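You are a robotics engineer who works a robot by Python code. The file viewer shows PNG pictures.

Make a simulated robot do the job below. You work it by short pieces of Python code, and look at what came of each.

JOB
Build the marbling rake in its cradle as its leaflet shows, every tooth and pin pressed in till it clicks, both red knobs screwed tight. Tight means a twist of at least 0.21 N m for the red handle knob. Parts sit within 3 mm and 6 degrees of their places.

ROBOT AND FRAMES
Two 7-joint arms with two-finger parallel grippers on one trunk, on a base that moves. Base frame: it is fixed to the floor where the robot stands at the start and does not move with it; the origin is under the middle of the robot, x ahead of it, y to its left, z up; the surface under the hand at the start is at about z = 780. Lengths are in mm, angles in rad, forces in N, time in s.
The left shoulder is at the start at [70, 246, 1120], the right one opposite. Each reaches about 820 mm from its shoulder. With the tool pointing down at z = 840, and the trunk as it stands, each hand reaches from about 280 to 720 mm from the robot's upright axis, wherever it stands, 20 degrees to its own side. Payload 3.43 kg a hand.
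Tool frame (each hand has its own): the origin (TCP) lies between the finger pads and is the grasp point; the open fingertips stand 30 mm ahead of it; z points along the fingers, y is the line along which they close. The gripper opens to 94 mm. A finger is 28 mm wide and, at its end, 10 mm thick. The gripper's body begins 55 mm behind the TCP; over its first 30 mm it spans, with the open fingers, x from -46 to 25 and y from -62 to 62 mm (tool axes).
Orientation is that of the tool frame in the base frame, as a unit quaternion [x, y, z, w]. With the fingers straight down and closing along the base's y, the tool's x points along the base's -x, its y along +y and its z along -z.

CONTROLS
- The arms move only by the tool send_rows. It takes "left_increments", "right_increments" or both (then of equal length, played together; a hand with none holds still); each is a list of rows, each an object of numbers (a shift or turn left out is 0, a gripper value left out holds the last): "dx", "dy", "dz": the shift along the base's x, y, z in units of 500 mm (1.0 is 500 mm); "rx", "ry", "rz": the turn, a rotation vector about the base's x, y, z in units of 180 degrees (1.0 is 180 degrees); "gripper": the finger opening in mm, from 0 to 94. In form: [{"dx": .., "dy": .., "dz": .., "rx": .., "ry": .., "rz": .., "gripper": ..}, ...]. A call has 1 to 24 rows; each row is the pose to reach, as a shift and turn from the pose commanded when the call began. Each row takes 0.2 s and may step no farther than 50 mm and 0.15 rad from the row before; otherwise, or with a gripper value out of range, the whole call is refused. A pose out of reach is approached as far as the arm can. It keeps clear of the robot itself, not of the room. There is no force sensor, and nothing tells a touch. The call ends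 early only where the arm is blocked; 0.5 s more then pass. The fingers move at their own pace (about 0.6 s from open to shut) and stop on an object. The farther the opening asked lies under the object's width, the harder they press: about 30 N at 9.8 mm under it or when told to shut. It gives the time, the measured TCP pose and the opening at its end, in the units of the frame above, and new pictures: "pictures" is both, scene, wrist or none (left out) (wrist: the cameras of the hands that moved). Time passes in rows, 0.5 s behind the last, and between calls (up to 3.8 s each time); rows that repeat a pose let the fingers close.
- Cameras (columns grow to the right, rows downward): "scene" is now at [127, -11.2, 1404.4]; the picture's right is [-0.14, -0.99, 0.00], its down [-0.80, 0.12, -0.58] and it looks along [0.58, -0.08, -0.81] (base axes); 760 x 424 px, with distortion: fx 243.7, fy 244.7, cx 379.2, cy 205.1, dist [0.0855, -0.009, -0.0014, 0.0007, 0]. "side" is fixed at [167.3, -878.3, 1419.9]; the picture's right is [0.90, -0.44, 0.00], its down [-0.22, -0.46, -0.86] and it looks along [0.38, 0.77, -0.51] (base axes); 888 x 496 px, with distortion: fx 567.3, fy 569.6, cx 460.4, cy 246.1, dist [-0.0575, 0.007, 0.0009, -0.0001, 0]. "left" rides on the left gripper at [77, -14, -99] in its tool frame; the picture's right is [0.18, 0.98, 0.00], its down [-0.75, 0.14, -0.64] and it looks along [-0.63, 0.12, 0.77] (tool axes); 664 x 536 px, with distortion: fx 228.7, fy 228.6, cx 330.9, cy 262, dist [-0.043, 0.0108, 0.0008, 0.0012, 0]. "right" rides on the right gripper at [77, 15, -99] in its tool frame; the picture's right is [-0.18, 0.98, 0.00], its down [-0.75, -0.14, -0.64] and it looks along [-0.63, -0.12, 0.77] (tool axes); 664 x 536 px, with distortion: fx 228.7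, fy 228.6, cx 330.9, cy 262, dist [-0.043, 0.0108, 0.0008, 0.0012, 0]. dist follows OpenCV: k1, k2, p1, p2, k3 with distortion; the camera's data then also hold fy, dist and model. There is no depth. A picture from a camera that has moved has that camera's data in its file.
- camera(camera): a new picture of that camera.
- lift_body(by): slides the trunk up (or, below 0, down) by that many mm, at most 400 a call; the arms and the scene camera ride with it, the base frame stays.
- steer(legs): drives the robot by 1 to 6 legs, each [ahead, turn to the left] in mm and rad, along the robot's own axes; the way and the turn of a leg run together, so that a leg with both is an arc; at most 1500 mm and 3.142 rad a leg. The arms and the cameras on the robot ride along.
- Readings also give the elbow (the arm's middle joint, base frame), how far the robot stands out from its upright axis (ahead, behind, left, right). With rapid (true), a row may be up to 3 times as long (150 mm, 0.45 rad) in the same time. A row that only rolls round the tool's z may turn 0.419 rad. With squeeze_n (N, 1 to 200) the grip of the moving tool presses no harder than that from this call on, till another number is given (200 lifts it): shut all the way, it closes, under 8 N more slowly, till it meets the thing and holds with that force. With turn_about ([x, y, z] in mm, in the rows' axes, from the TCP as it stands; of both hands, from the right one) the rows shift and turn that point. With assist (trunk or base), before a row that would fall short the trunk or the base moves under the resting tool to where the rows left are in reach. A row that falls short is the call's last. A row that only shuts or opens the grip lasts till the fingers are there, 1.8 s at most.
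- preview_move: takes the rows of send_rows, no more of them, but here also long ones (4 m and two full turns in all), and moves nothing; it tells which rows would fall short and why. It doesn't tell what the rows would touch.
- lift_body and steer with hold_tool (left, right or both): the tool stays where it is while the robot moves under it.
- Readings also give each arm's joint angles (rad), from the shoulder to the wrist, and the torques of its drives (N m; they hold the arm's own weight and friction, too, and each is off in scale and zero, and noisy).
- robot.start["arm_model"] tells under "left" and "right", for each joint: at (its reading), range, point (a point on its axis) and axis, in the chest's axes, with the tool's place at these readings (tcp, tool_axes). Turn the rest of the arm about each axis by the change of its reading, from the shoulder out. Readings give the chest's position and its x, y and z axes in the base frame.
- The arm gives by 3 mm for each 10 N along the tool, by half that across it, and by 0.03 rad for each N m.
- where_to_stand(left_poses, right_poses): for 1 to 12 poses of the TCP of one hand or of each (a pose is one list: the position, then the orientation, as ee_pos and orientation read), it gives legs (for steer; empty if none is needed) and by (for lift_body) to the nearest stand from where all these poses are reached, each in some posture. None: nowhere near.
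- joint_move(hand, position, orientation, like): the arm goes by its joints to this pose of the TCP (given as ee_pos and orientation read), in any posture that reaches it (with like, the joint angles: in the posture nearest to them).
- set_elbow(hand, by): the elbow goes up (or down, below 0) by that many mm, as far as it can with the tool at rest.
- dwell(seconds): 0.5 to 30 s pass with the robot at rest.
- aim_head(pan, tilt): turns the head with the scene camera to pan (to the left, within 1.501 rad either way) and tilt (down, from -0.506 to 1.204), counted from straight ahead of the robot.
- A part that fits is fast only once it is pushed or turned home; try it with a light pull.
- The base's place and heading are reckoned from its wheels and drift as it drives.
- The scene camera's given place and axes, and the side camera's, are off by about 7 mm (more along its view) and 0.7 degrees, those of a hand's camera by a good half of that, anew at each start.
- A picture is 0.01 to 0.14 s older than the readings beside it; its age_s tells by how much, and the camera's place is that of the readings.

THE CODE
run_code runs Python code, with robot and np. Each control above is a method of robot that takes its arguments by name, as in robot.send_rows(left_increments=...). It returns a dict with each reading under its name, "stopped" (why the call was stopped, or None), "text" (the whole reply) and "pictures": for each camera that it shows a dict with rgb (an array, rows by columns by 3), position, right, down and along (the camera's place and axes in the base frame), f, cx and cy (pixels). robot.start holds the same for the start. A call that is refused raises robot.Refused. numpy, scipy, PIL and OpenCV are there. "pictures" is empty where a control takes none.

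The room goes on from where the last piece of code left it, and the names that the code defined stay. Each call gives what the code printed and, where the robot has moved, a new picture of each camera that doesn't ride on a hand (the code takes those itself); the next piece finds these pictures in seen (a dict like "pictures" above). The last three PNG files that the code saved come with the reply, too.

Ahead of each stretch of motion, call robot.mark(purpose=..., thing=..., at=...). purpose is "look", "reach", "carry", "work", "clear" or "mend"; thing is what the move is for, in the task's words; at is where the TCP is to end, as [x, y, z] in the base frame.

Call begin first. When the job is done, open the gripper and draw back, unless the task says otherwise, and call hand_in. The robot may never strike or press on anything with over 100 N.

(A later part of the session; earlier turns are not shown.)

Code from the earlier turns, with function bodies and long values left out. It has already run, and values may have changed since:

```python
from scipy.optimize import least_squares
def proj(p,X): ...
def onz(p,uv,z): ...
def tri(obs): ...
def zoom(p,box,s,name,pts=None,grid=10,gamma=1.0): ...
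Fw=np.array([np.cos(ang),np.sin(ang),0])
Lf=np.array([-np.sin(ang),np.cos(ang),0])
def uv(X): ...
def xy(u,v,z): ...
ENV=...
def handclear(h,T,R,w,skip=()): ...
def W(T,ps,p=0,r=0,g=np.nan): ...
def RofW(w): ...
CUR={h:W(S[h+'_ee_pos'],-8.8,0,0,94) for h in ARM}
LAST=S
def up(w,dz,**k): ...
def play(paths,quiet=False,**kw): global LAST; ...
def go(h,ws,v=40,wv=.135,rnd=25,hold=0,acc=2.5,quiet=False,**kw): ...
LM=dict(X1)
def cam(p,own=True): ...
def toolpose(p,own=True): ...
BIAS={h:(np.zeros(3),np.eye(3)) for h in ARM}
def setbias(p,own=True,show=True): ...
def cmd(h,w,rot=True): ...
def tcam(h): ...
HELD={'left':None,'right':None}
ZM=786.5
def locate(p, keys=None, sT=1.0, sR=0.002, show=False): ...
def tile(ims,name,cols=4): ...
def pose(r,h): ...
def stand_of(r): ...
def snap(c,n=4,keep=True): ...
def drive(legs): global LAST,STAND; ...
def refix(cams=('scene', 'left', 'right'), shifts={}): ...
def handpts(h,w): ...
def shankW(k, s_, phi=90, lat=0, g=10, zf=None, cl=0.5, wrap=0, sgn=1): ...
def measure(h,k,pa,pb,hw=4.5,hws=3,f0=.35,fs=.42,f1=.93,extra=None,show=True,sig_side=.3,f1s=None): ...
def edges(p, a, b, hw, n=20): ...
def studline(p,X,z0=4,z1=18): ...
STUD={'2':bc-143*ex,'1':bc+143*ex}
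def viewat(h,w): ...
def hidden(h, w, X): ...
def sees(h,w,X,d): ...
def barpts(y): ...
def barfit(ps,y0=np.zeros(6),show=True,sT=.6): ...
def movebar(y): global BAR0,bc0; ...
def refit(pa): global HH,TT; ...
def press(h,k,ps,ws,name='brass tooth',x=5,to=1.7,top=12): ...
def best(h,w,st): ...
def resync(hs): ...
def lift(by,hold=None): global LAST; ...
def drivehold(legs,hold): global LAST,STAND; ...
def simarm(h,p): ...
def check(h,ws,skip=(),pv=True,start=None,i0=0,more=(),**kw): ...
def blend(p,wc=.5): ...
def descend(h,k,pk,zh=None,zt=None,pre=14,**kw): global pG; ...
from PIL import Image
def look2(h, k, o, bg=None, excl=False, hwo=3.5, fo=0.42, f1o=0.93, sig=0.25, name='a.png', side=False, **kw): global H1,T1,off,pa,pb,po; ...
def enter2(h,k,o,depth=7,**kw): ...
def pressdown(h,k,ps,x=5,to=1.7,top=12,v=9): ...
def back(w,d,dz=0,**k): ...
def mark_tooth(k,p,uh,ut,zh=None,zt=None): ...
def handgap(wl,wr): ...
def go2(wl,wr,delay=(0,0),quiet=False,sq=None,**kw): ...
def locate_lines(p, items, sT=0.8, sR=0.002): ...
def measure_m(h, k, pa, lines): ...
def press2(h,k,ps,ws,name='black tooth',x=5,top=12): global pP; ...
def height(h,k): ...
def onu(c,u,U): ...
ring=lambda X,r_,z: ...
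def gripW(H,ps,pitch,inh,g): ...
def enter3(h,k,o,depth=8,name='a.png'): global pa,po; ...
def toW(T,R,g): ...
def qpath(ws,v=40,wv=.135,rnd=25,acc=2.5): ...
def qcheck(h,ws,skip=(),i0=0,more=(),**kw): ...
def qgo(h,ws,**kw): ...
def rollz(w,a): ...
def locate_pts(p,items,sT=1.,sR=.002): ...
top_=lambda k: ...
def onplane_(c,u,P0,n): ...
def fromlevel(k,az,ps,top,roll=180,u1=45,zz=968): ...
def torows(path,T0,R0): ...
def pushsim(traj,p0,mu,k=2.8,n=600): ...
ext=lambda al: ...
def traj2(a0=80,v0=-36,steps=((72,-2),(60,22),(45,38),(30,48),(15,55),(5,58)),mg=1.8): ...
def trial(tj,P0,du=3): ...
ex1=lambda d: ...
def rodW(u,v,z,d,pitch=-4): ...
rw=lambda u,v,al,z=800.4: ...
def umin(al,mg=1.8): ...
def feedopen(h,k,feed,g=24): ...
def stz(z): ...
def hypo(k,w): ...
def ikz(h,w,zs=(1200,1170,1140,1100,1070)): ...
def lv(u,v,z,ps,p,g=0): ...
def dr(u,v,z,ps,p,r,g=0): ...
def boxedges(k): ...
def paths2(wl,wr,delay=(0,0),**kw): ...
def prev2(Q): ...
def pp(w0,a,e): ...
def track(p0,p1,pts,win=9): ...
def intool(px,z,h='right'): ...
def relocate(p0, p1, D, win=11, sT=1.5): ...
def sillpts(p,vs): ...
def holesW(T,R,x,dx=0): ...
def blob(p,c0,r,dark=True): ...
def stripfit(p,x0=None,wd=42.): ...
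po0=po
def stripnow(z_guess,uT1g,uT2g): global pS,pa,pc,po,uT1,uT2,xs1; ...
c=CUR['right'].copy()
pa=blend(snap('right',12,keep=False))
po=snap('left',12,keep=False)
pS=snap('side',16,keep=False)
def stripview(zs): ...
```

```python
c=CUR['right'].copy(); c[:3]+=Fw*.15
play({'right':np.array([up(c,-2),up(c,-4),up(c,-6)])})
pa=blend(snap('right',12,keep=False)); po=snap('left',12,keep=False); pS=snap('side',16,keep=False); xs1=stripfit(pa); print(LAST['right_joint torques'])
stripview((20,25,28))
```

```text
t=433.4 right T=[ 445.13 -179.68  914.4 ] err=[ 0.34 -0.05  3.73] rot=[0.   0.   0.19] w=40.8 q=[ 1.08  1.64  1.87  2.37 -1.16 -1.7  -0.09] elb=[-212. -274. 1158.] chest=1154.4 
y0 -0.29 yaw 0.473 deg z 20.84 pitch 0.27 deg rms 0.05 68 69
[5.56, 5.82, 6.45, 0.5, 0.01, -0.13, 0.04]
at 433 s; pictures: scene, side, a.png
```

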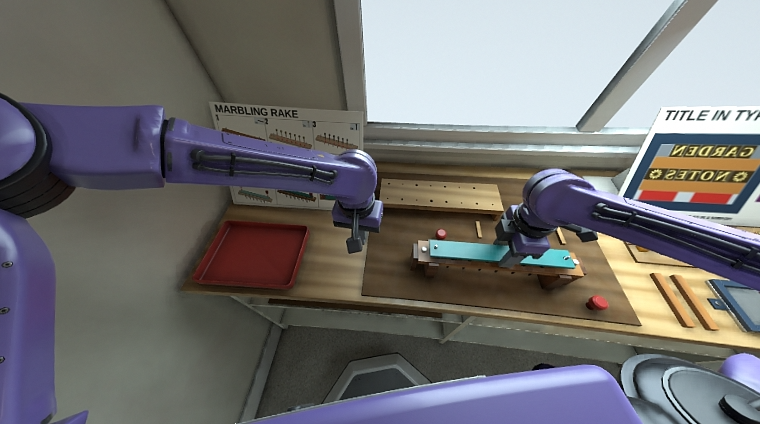

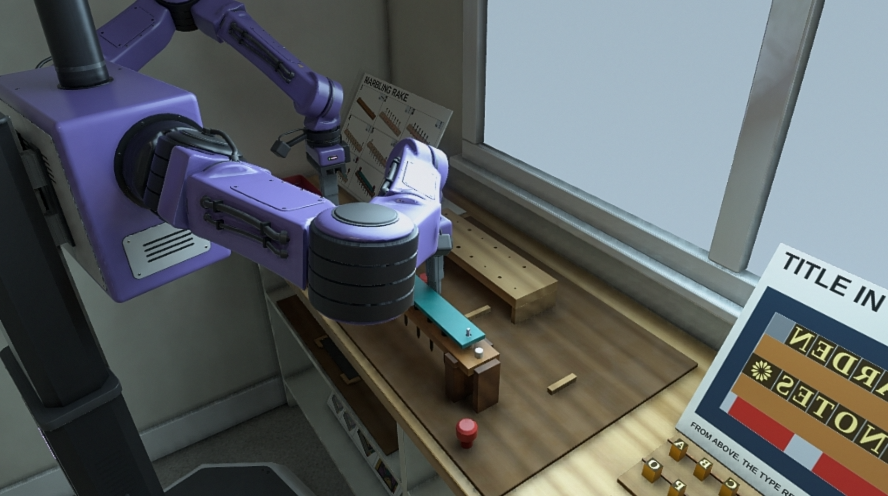

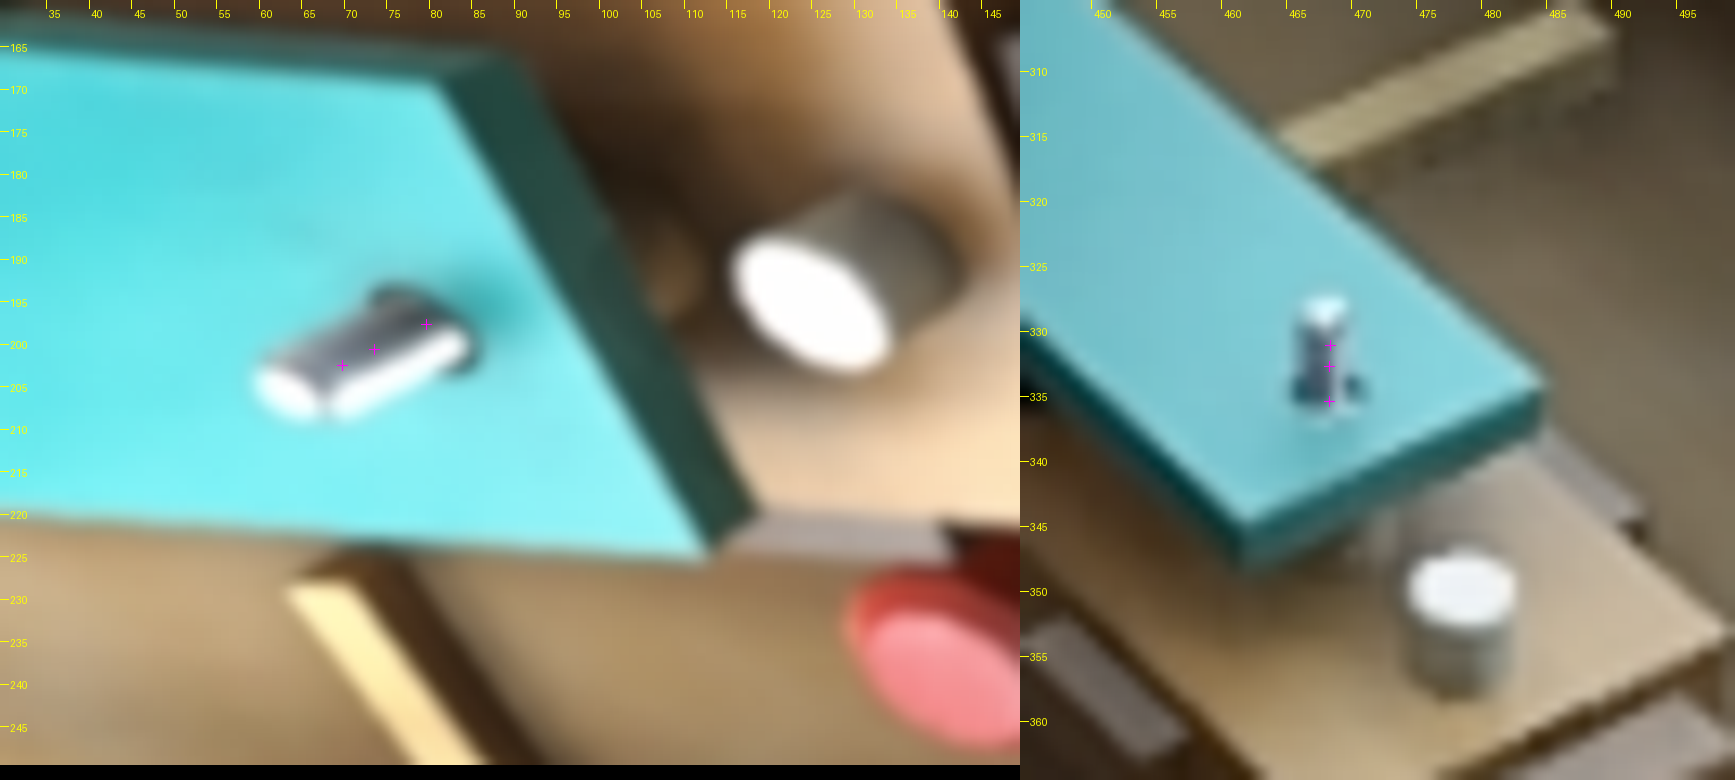

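```python
robot.mark(purpose='clear',thing='teal strip',at=up(CUR['right'],35)[:3].tolist())
c=up(CUR['right'],-.7); play({'right':np.array([c,up(c,0,g=58),up(c,0,g=58)])}); HELD['right']=None
ENV['strip']=(-20,25,-161,153,883,891.6)
po=snap('left',12,keep=False); pS=snap('side',16,keep=False); stripview((20,32))
KB=LM['KB'].copy(); KA=LM['KA'].copy()
zoom(pS,(448,410,488,455),22,'b.png',grid=5,gamma=.8,pts=proj(cam(pS),[KB*[1,1,0]+[0,0,z] for z in (823.5,813.5,803.5,786.5)]))
zoom(po,(120,210,175,260),18,'c.png',grid=5,pts=proj(cam(po0),[KA]))
```

```text
t=434.3 right T=[ 444.44 -180.19  913.6 ] err=[-0.36 -0.56  3.63] rot=[0.   0.   0.19] w=58.1 q=[ 1.08  1.64  1.87  2.37 -1.17 -1.7  -0.09] elb=[-212. -274. 1158.] chest=1154.4
at 434 s; pictures: scene, side, a.png, b.png, c.png
```

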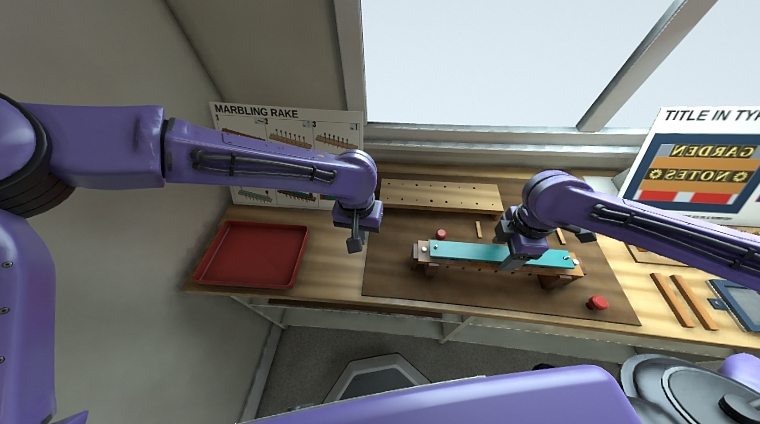

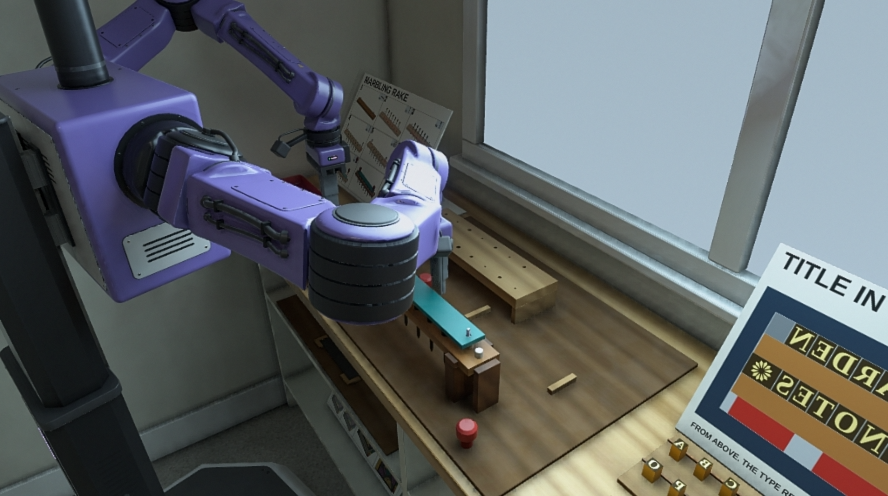

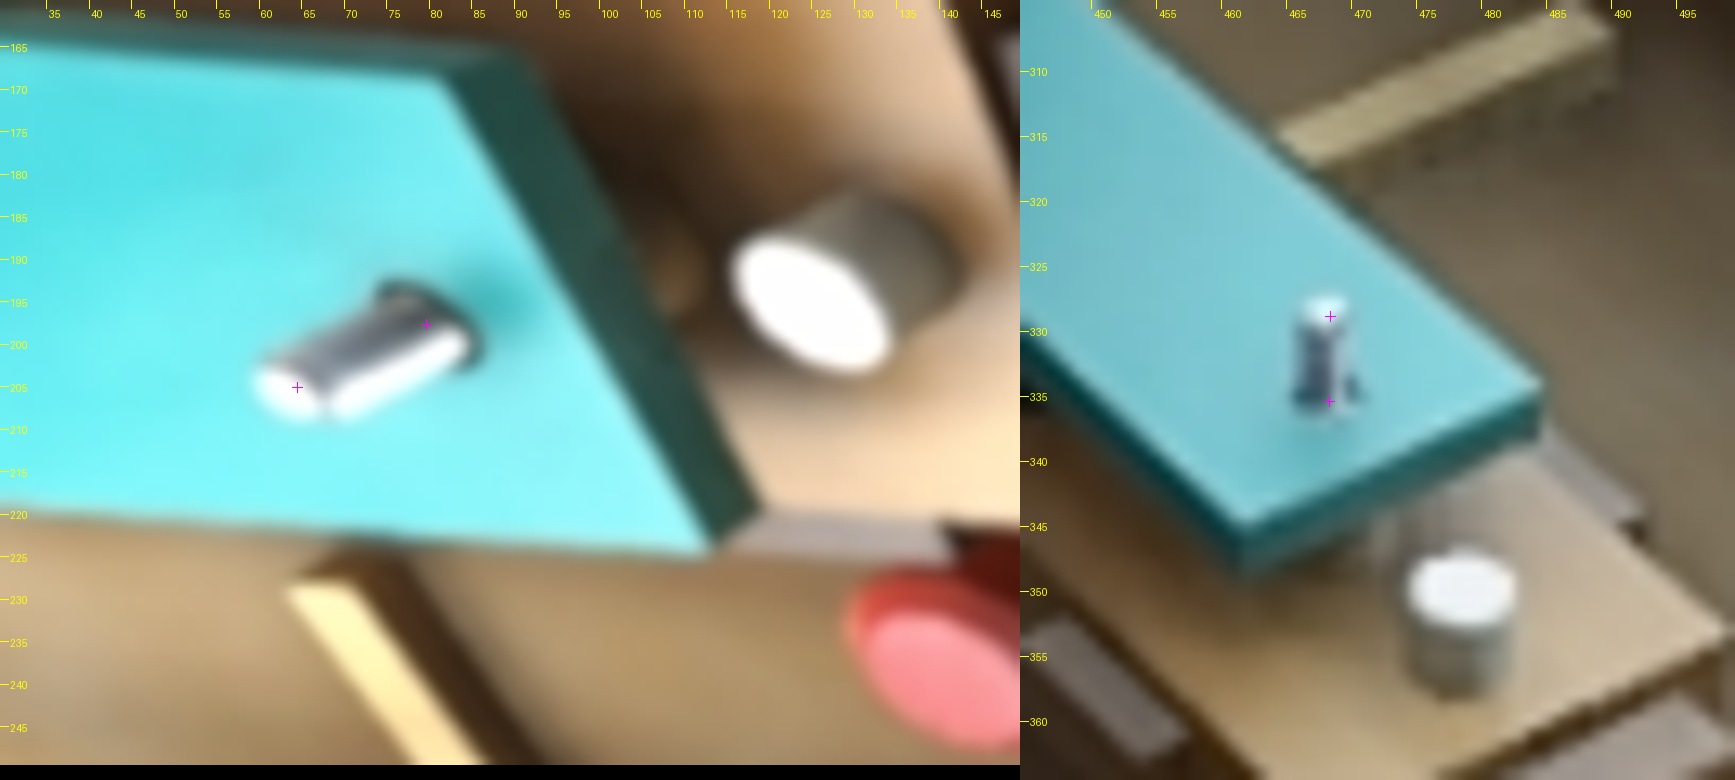

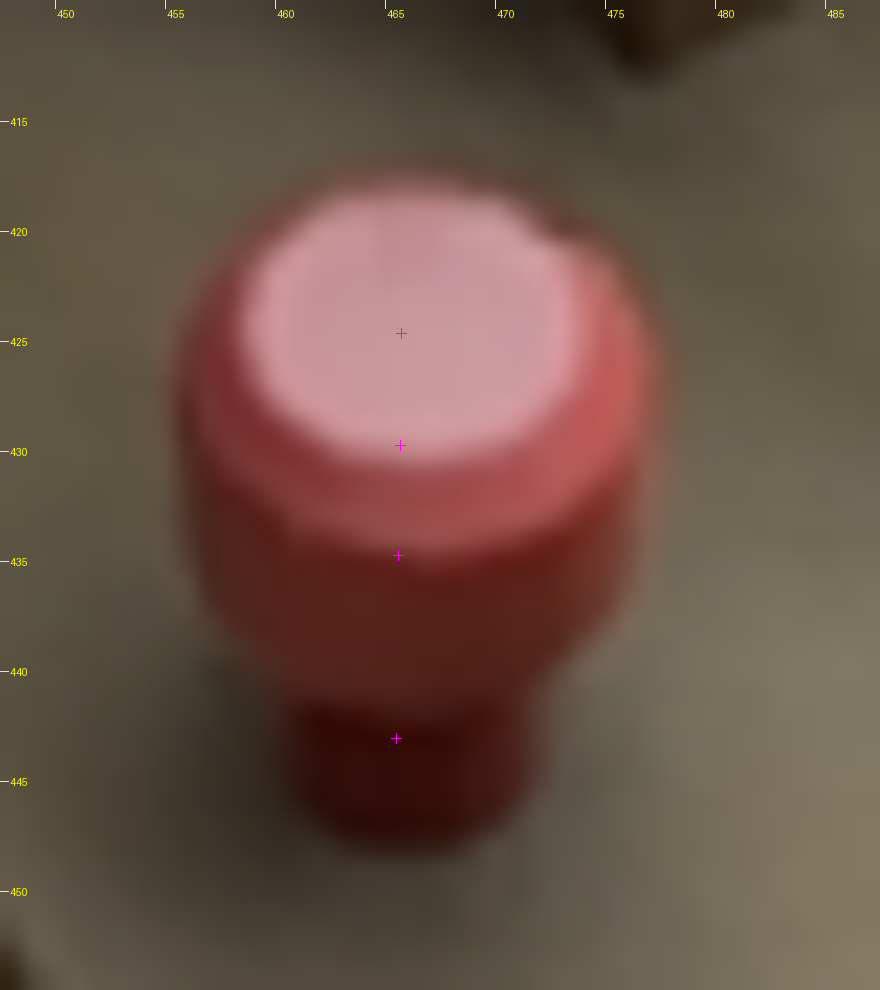

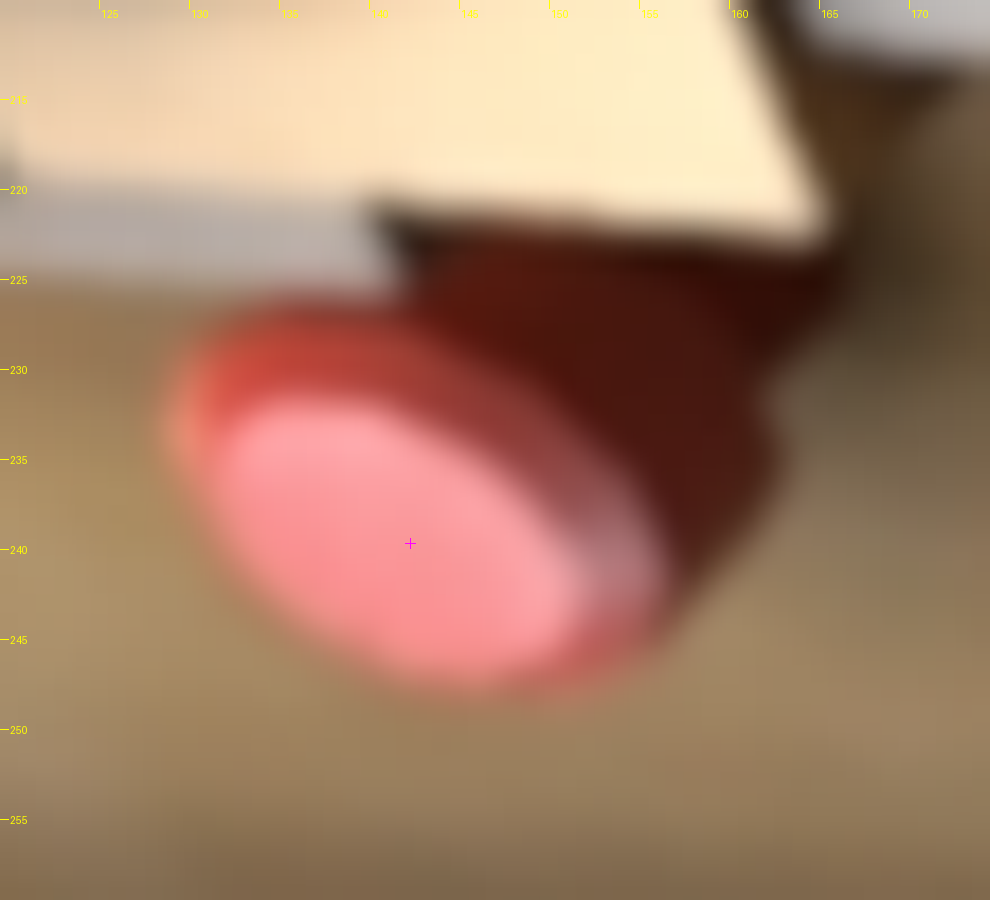

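```python
def q7at(X,z,pss):
    st=stand_of(LAST); out=[]
    for ps in pss:
        w=W(X*[1,1,0]+[0,0,z],ps,0,0,32); out.append((ps,handgap(CUR['left'],w),[(float(a),b) for a,b in handclear('right',w[:3],RofW(w),50,('stud1','stud2','KA','KB'))]))
    return out
for o in q7at(STUD['1'],871.4+20+49,range(-60,301,30)): print(o)
for o in q7at(STUD['2'],871.4+20+49,range(-120,241,60)): print(o)
Hk=KA.copy(); Hk[2]=823.7
for ps in (150,170,190,210):
    wp=gripW(Hk,ps,0,(0,0,11),48); print(ps,handclear('right',wp[:3],RofW(wp),48,('KA',)))
```

```text
(-60, np.float64(26.5), [(18.8, 'strip'), (103.8, 'strip')])
(-30, np.float64(57.0), [(18.8, 'strip'), (103.8, 'strip')])
(0, np.float64(68.8), [(18.8, 'strip'), (103.8, 'strip')])
(30, np.float64(68.8), [(18.8, 'strip'), (103.8, 'strip')])
(60, np.float64(68.8), [(18.8, 'strip'), (103.8, 'strip')])
(90, np.float64(68.8), [(18.8, 'strip'), (103.8, 'strip')])
(120, np.float64(68.8), [(18.8, 'strip'), (103.8, 'strip')])
(150, np.float64(68.8), [(18.8, 'strip'), (103.8, 'strip')])
(180, np.float64(68.8), [(18.8, 'strip'), (103.8, 'strip')])
(210, np.float64(68.8), [(18.8, 'strip'), (103.8, 'strip')])
(240, np.float64(51.5), [(18.8, 'strip'), (103.8, 'strip')])
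(270, np.float64(20.0), [(18.8, 'strip'), (103.8, 'strip')])
(300, np.float64(26.5), [(18.8, 'strip'), (103.8, 'strip')])
(-120, np.float64(328.1), [(18.8, 'strip'), (103.8, 'strip')])
(-60, np.float64(311.5), [(18.8, 'strip'), (103.8, 'strip')])
(0, np.float64(355.2), [(18.8, 'strip'), (103.8, 'strip')])
(60, np.float64(355.2), [(18.8, 'strip'), (103.8, 'strip')])
(120, np.float64(355.2), [(18.8, 'strip'), (103.8, 'strip')])
(180, np.float64(355.2), [(18.8, 'strip'), (103.8, 'strip')])
(240, np.float64(328.1), [(18.8, 'strip'), (103.8, 'strip')])
150 ((np.float64(23.1), 'bar'), (np.float64(5.9), 'strip'))
170 ((np.float64(34.6), 'bar'), (np.float64(10.2), 'strip'))
190 ((np.float64(24.6), 'cr1'), (np.float64(10.2), 'strip'))
210 ((np.float64(13.1), 'cr1'), (np.float64(5.9), 'strip'))
at 434 s; pictures: none, as the robot has not moved
```

```python
BIAS['right']=(np.array([.5,-.2,2.5]),np.eye(3))
wp=gripW(Hk,180,0,(0,0,11),50); wh=up(wp,45)
robot.mark(purpose='reach',thing='first red knob',at=wp[:3].tolist())
wr=[up(CUR['right'],40),W(xy(75,80,955),150,0,0,52),cmd('right',up(wh,25)),cmd('right',wh)]
if check('right',wr,i0=2,rnd=18,wv=.145,more=[cmd('right',wp)]):
    go('right',wr,rnd=18,wv=.145)
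    pH=locate(snap('right',8,keep=False)); print(pH['obs'].keys())
    if pH.get('n',0)<4: pH=blend(pH)
    setbias(pH); u=proj(cam(pH),[Hk]); print(u)
    zoom(pH,(295,160,375,240),12,'a.png',pts=u,gamma=.9,grid=5)
    Image.fromarray(pH['rgb']).resize((1328,1072),Image.BICUBIC).crop((0,0,1328,700)).save('b.png')
```

```text
15 rows; fingers 24.8 KA @14; body 43.0 strip @14 arm 109 q [ 0.98  1.01  1.99  1.98 -1.25 -1.95 -1.37] True OK
t=437.8 right T=[508.57 -45.23 879.8 ] err=[-0.17  0.28  2.6 ] rot=[-0.1  -0.12 -0.07] w=50.5 q=[ 0.98  1.02  1.99  1.98 -1.24 -1.96 -1.36] elb=[ -84. -184. 1065.] chest=1154.5 
dict_keys(['F2', 'F3'])
bias [0.06 0.14 2.35] [-0.1  -0.12 -0.07] true-reading [ 0.24 -0.14 -0.25]
[[334.34 202.45]]
at 438 s; pictures: scene, side, a.png, b.png
```

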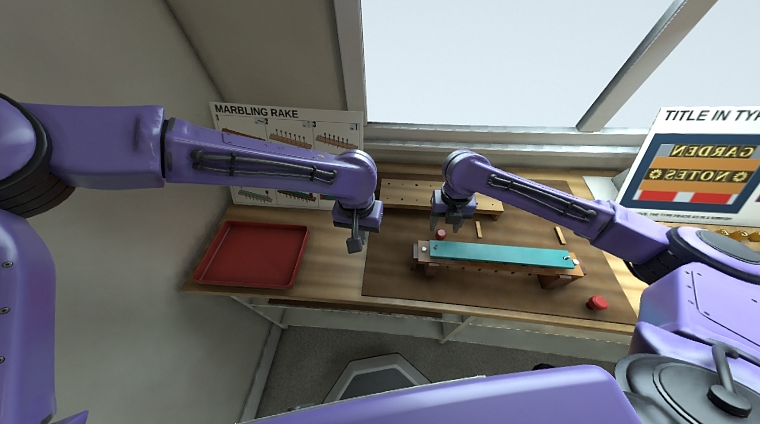

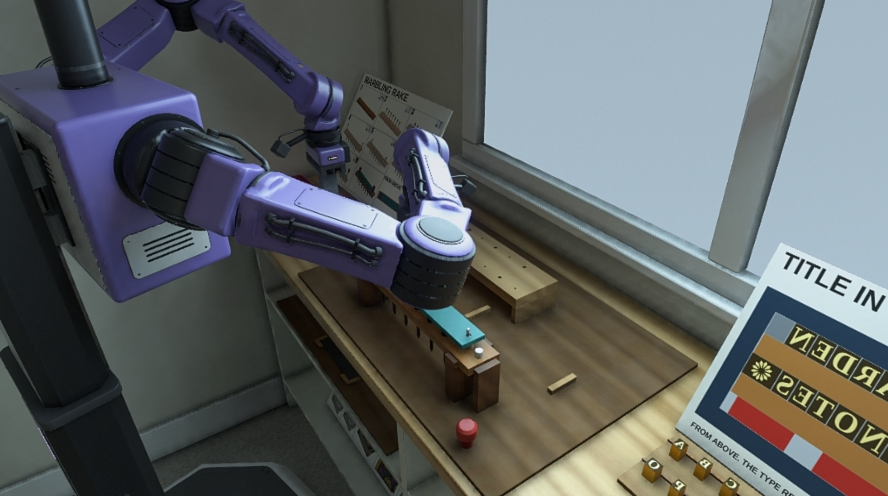

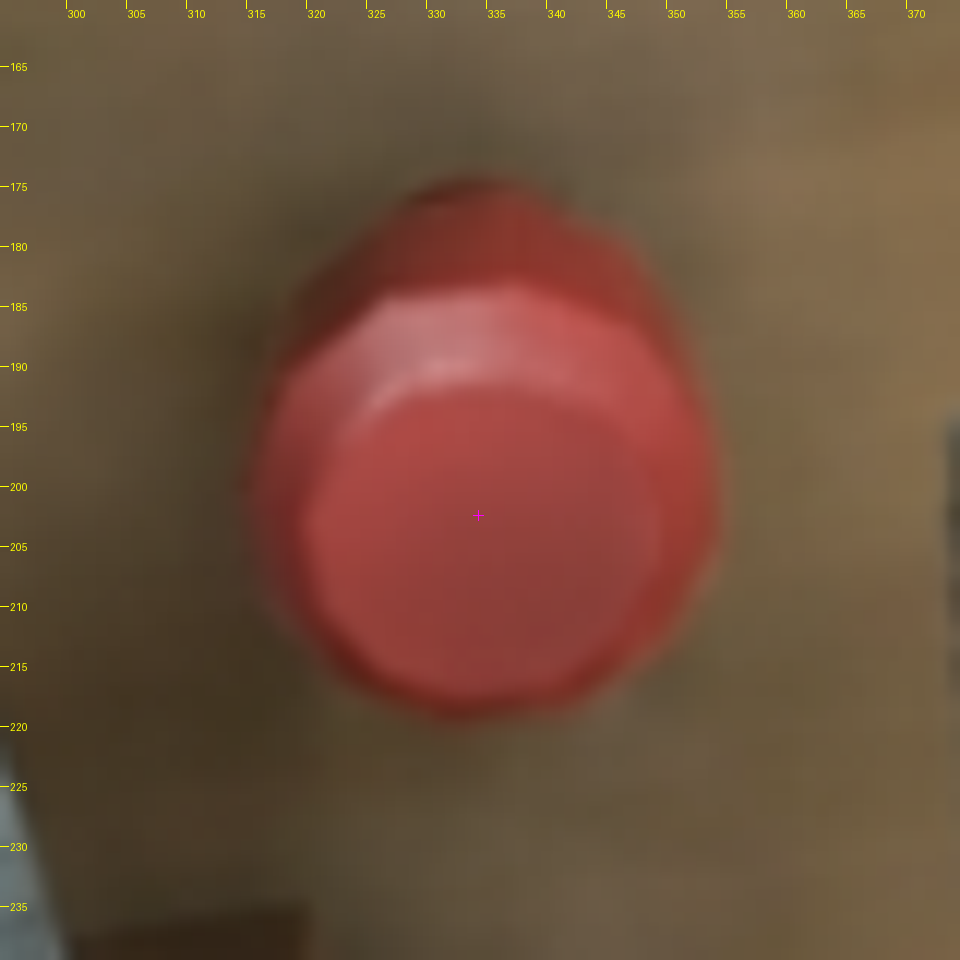

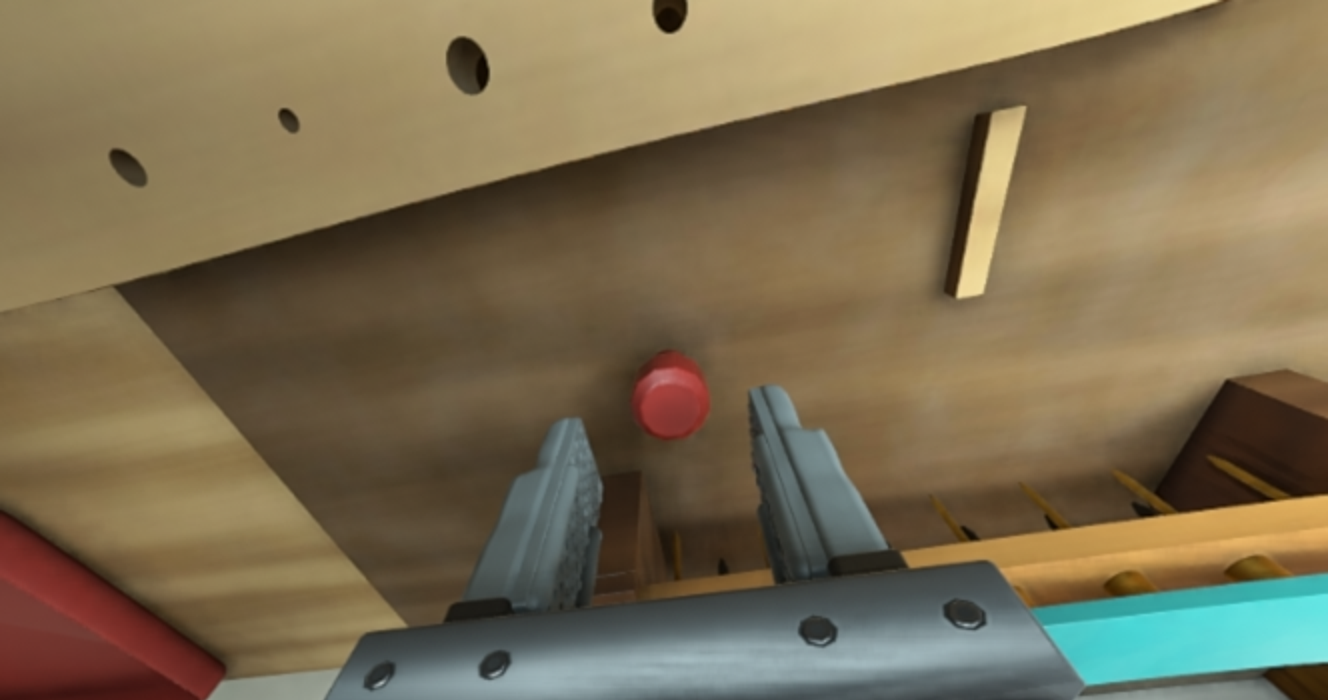

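```python
pH=locate_pts(pH,[(LM[k],pH['obs'][k]) for k in pH['obs']]+[(LM['F5'],(233.8,32.9))]) if False else pH
po=locate(snap('left',12,keep=False)); print(po['obs'].keys())
X,e=tri([(cam(pH),np.array([334.6,204.4])),(cam(po0),np.array([141.6,239.8]))]); print(uv(X),e)
V=onz(cam(pH),np.array([(318.3,191.3),(326.7,184.2),(337.6,183.0),(347.2,186.8)]),822.3); C=onz(cam(pH),np.array([334.6,204.4]),826.5); print(uv(C))
d=np.array([uv(v)-uv(C) for v in V]); print(np.hypot(d[:,0],d[:,1]),np.degrees(np.arctan2(d[:,1],d[:,0])))
print(proj(cam(pH),[C*[1,1,0]+[0,0,ZM]+Fw*8.5]), proj(cam(pH),[LM[k] for k in ('F2','F3','F5')]),pH['obs'])
```

```text
dict_keys(['F5'])
[ 84.9  107.54 825.08] [[-0.2, -0.1], [-0.2, -0.1]]
[ 85.48 107.33 826.5 ]
[14.24 14.47 14.33 14.45] [ 44.83  12.59 -18.28 -47.91]
[[332.15 173.76]] [[ 63.37  82.48]
 [144.25  59.15]
 [334.65   4.15]] {'F2': array([63.12, 82.44]), 'F3': array([143.86,  59.25])}
at 438 s; pictures: none, as the robot has not moved
```

```python
Hk=onz(cam(pH),np.array([334.6,204.4]),825.9); wp=gripW(Hk,178,0,(0,0,11),44); c=cmd('right',wp)
go('right',[c],v=20,acc=2)
pG=blend(snap('right',12,keep=False)); T,R=toolpose(pG); print(R.T@(Hk-T))
def knobpts(z0,x0=0,y0=0,rot=0):
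    a=np.radians(np.arange(12)*30+15+rot); return proj(tcam('right'),np.vstack([[[x0,y0,z0]],np.c_[x0+14.4*np.cos(a),y0+14.4*np.sin(a),np.full(12,z0+4.2)],[[x0+8.3,y0,z0+39.4]]]))
zoom(pG,(290,190,380,275),11,'a.png',pts=knobpts(11),gamma=.8,grid=5)
```

```text
t=439.5 right T=[509.17 -45.33 836.1 ] err=[0.48 0.67 1.55] rot=[-0.22 -0.13  0.02] w=44.3 q=[ 0.91  0.99  1.97  1.94 -1.37 -1.86 -1.41] elb=[ -90. -184. 1052.] chest=1154.0 
[-0.34  0.14 10.48]
at 440 s; pictures: scene, side, a.png
```

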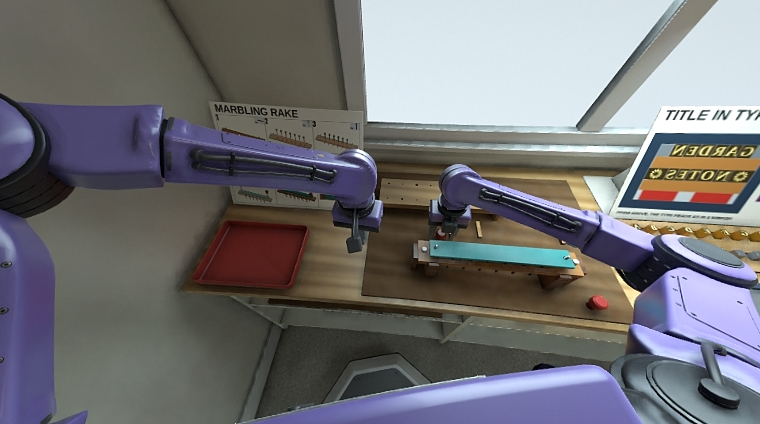

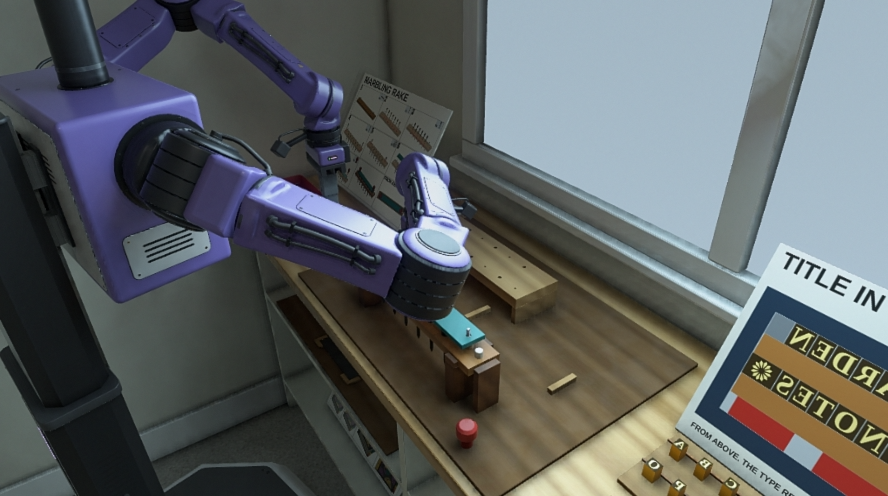

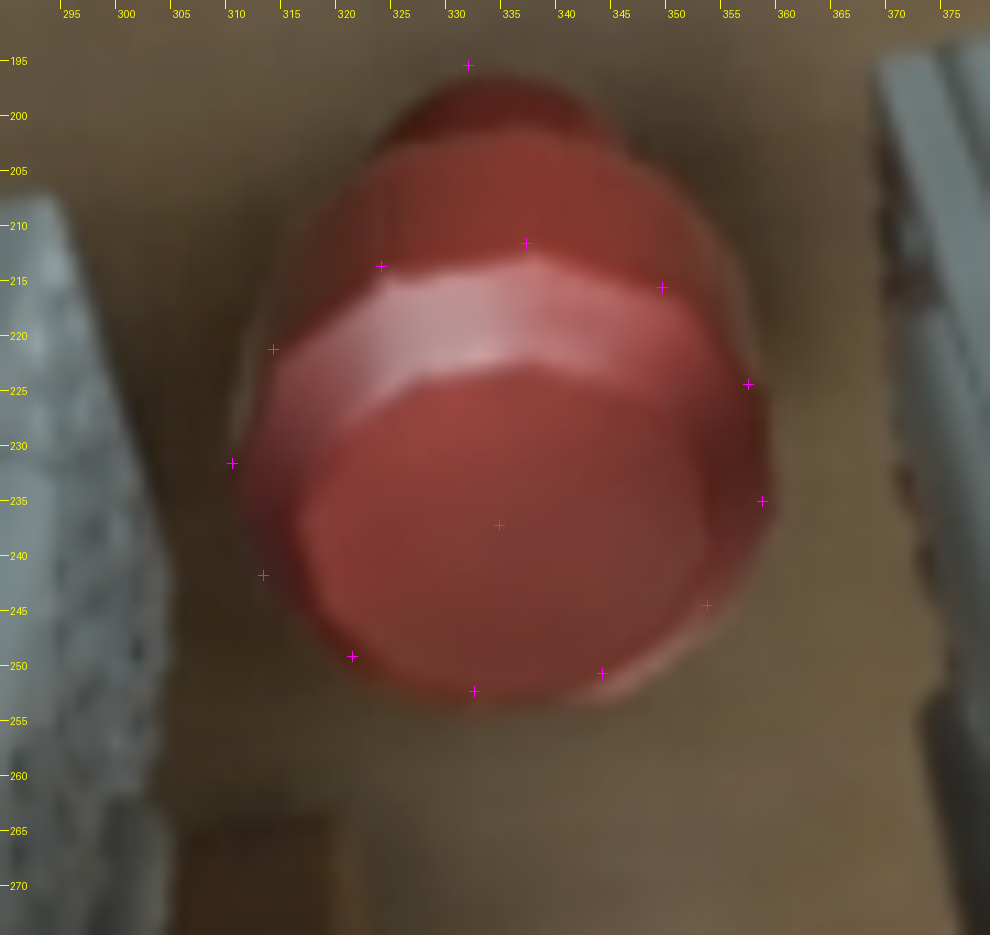

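```python
c=CUR['right'].copy(); play({'right':np.array([up(c,0,g=0)]*3)},squeeze_n=25)
pG=blend(snap('right',12,keep=False)); i1=zoom(pG,(290,190,380,275),8,None,pts=knobpts(10.5,-.4),gamma=.8,grid=5)
HH=np.array([-.4,0,10.5]); TT=HH+[0,0,39.4]; kaenv=ENV.pop('KA')
HELD['right']=np.array([np.r_[HH+[0,0,z]+r*np.array([np.cos(a),np.sin(a),0]),0] for z,r in ((19,14.5),(39.4,8.5)) for a in np.arange(8)*np.pi/4])
wt=W(STUD['1']+[0,0,32+7],255,0,0,0); wt[:3]-=RofW(wt)@TT
robot.mark(purpose='carry',thing='first red knob onto the left stud',at=up(wt,-9)[:3].tolist())
w0=CUR['right'].copy(); wa=up(w0,95,ps=195); wb=cmd('right',up(wt,10,ps=232)); wb[:2]=wb[:2]*.5+w0[:2]*.5
ws=[up(w0,45),wa,wb,cmd('right',wt)]
if check('right',ws,i0=0,rnd=18,v=38,wv=.145):
    print(handgap(CUR['left'],wt))
    go('right',ws,rnd=18,v=38,wv=.145)
    pa=blend(snap('right',12,keep=False)); po=snap('left',12,keep=False)
    T,R=toolpose(pa); print('bottom-stud',uv(T+R@TT)-uv(STUD['1']))
    zoom(pa,(270,130,400,275),7,'a.png',pts=np.vstack([knobpts(10.5,-.4),proj(cam(pa),[top_('E1'),STUD['1']+[0,0,20.3]])]),gamma=.8,grid=5)
    zoom(po,(0,170,150,260),11,'b.png',pts=proj(cam(po0),[top_('E1'),STUD['1']+[0,0,32],T+R@TT,T+R@(TT-[0,0,15])]),grid=5)
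i1.save('c.png')
```

```text
t=440.9 right T=[508.88 -45.63 836.5 ] err=[0.18 0.37 1.95] rot=[-0.22 -0.13  0.02] w=28.0 q=[ 0.91  0.99  1.97  1.94 -1.36 -1.86 -1.41] elb=[ -90. -184. 1054.] chest=1154.0 
13 rows; fingers 24.6 stud1 @12; body 14.3 strip @0 held [5, 28, 34, 39, 37, 34, 29, 25, 26, 19, 7, 6, 6] arm 90 q [ 1.04  1.    2.1   2.28 -0.93 -2.26 -2.22] True OK
36.2
t=444.1 right T=[420.97 -26.12 959.5 ] err=[0.43 0.82 1.6 ] rot=[ 0.06 -0.13 -0.19] w=28.0 q=[ 1.04  1.    2.1   2.29 -0.92 -2.27 -2.2 ] elb=[ -78. -183. 1078.] chest=1154.0 
bottom-stud [ 0.37  0.36 38.5 ]
at 444 s; pictures: scene, side, a.png, b.png, c.png
```

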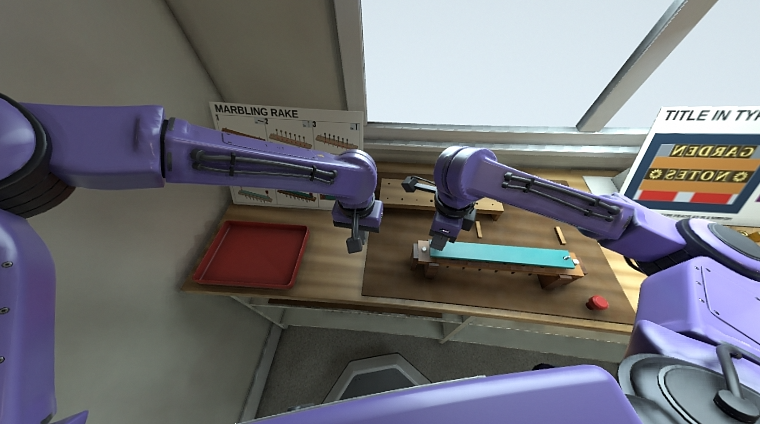

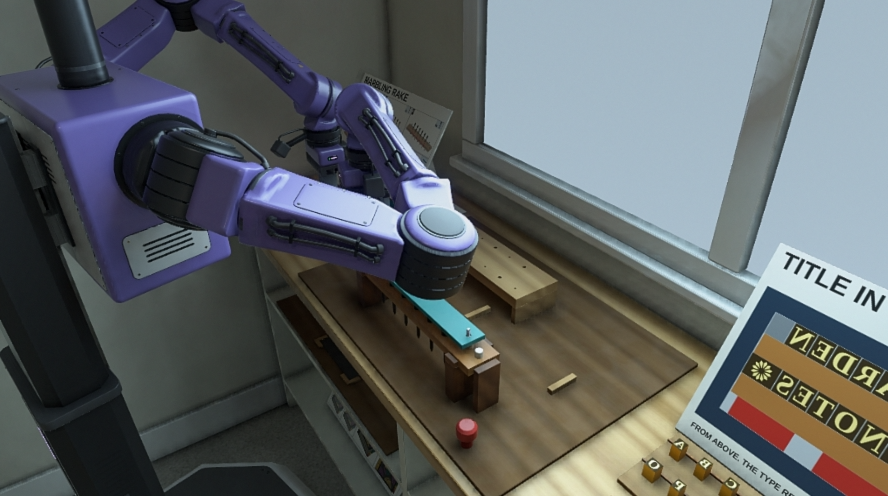

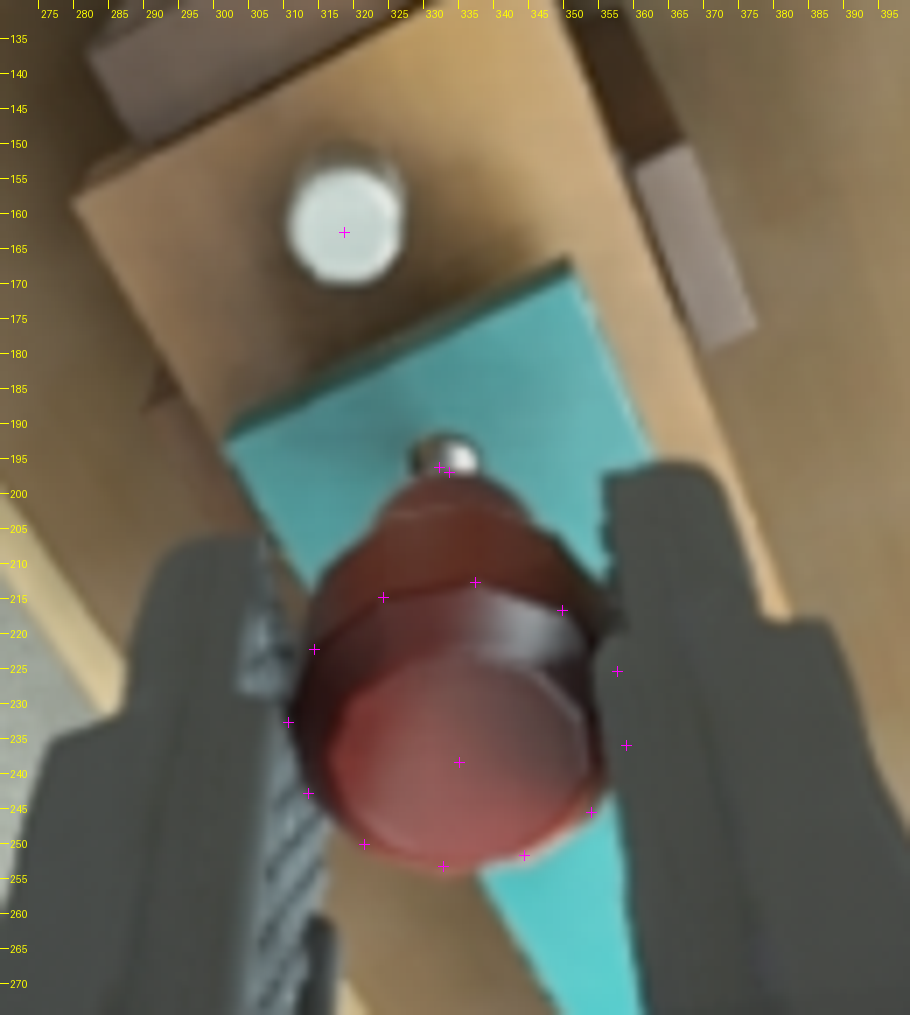

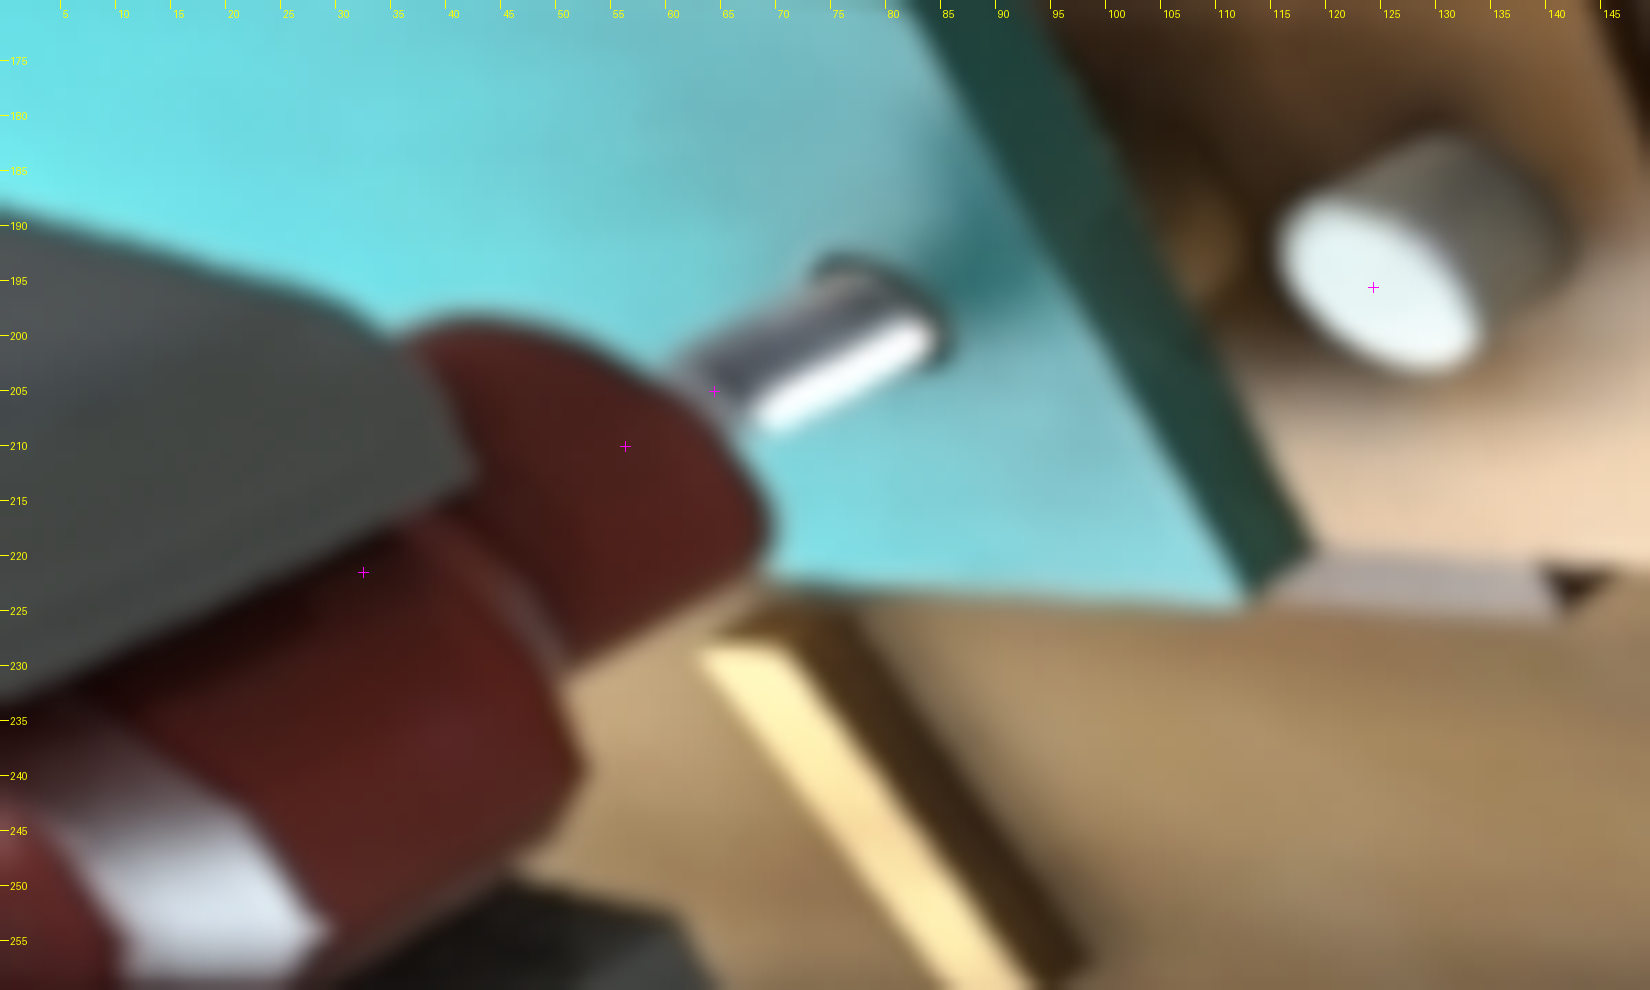

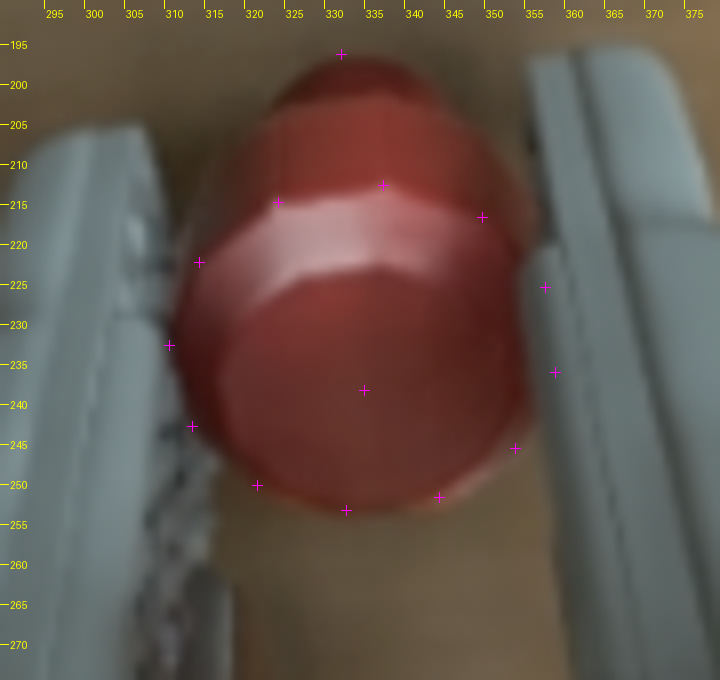

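```python
def circres(c,px,C,r):
    X=np.atleast_2d(onz(c,np.array(px,float),C[2])); return np.linalg.norm((X-C)[:,:2],axis=1)-r
st1=onz(cam(po0),np.array([63.9,205.6]),871.4+32); print('stud by observer',uv(st1)-uv(STUD['1']))
obs_px=[(37,199.8),(42,198.2),(50,199.4),(58,202.6),(64,207),(68,212.5),(69.8,217.3),(68.2,221.6)]
own_px=[(324,202),(328,198.3),(333.6,196.7),(339,198),(344,202)]
def f(y):
    p=dict(pa); p['e']=pa['e']+np.r_[y[4:7],0,0,0]; c=cam(p); T,R=toolpose(p); C=STUD['1']+y[:3]
    return np.r_[circres(cam(po0),obs_px,C+(st1-STUD['1'])*[1,1,0],y[3])/.25,circres(c,own_px,C,y[3])/.25,((proj(c,[top_('E1'),STUD['1']+[0,0,20.3]])-[(318.9,161.8),(333.2,196.0)])/.4).ravel(),y[4:7]/1.,(T+R@TT-C)/[.4,.4,.6]]
s=least_squares(f,np.r_[0,0,39,8.5,0,0,0]); y=s.x; print(y,np.abs(s.fun).max(), 'uv',y[:3]@Fw,y[:3]@Lf); print(s.fun.round(1))
```

```text
stud by observer [ 0.39 -0.57 32.05]
[ 0.16 -0.36 38.88  8.48  0.09 -0.44  0.  ] 1.753932110729778 uv 0.10386641525231217 -0.3811761503543243
[ 1.1 -0.6 -1.   0.9  1.2 -0.5  0.1  1.8 -0.4 -0.3 -0.2 -1.2 -0.9 -1.1  1.1  0.6  1.1  0.1 -0.4  0.   0.6  0.8 -0.6]
at 444 s; pictures: none, as the robot has not moved
```

```python
c=CUR['right'].copy(); c[:3]+=Lf*.3; z_c0=c[2]-38.9   # commanded z at which the neck's bottom would be at the bar's top
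play({'right':np.array([up(c,-3),up(c,-5.5),up(c,-7.5),up(c,-9.5)])})
def knobview(X,name='a.png',zs=(20.3,24,28,32)):
    global pa,po
    pa=snap('right',8,keep=False); po=snap('left',12,keep=False); T,R=pose(LAST,'right')
    print('cmd bottom %.1f reading bottom %.1f'%(CUR['right'][2]-z_c0,T[2]-TT[2]-871.4),'tq',LAST['right_joint torques'])
    a=np.radians(np.arange(0,360,15)); P=np.vstack([st1*[1,1,0]+np.c_[8.5*np.cos(a),8.5*np.sin(a),np.full(24,871.4+z)] for z in zs[:1]])
    i1=zoom(pa,(285,160,385,275),7,None,pts=knobpts(10.5,-.4),gamma=.8,grid=5); i2=zoom(po,(20,170,140,245),10.5,None,pts=proj(cam(po0),P),grid=5)
    im=Image.new('RGB',(i1.width+i2.width,max(i1.height,i2.height))); im.paste(i1,(0,0)); im.paste(i2,(i1.width,0)); im.save(name)
knobview(STUD['1'],zs=(30,))
```

```text
t=445.5 right T=[420.37 -26.13 952.6 ] err=[-0.12  0.52  4.2 ] rot=[ 0.06 -0.13 -0.26] w=28.0 q=[ 1.01  1.    2.1   2.29 -0.96 -2.24 -2.23] elb=[ -82. -185. 1074.] chest=1154.0 
cmd bottom 29.4 reading bottom 31.3 tq [10.41, 3.18, 6.54, 1.13, 0.01, -0.22, 0.12]
at 446 s; pictures: scene, side, a.png
```

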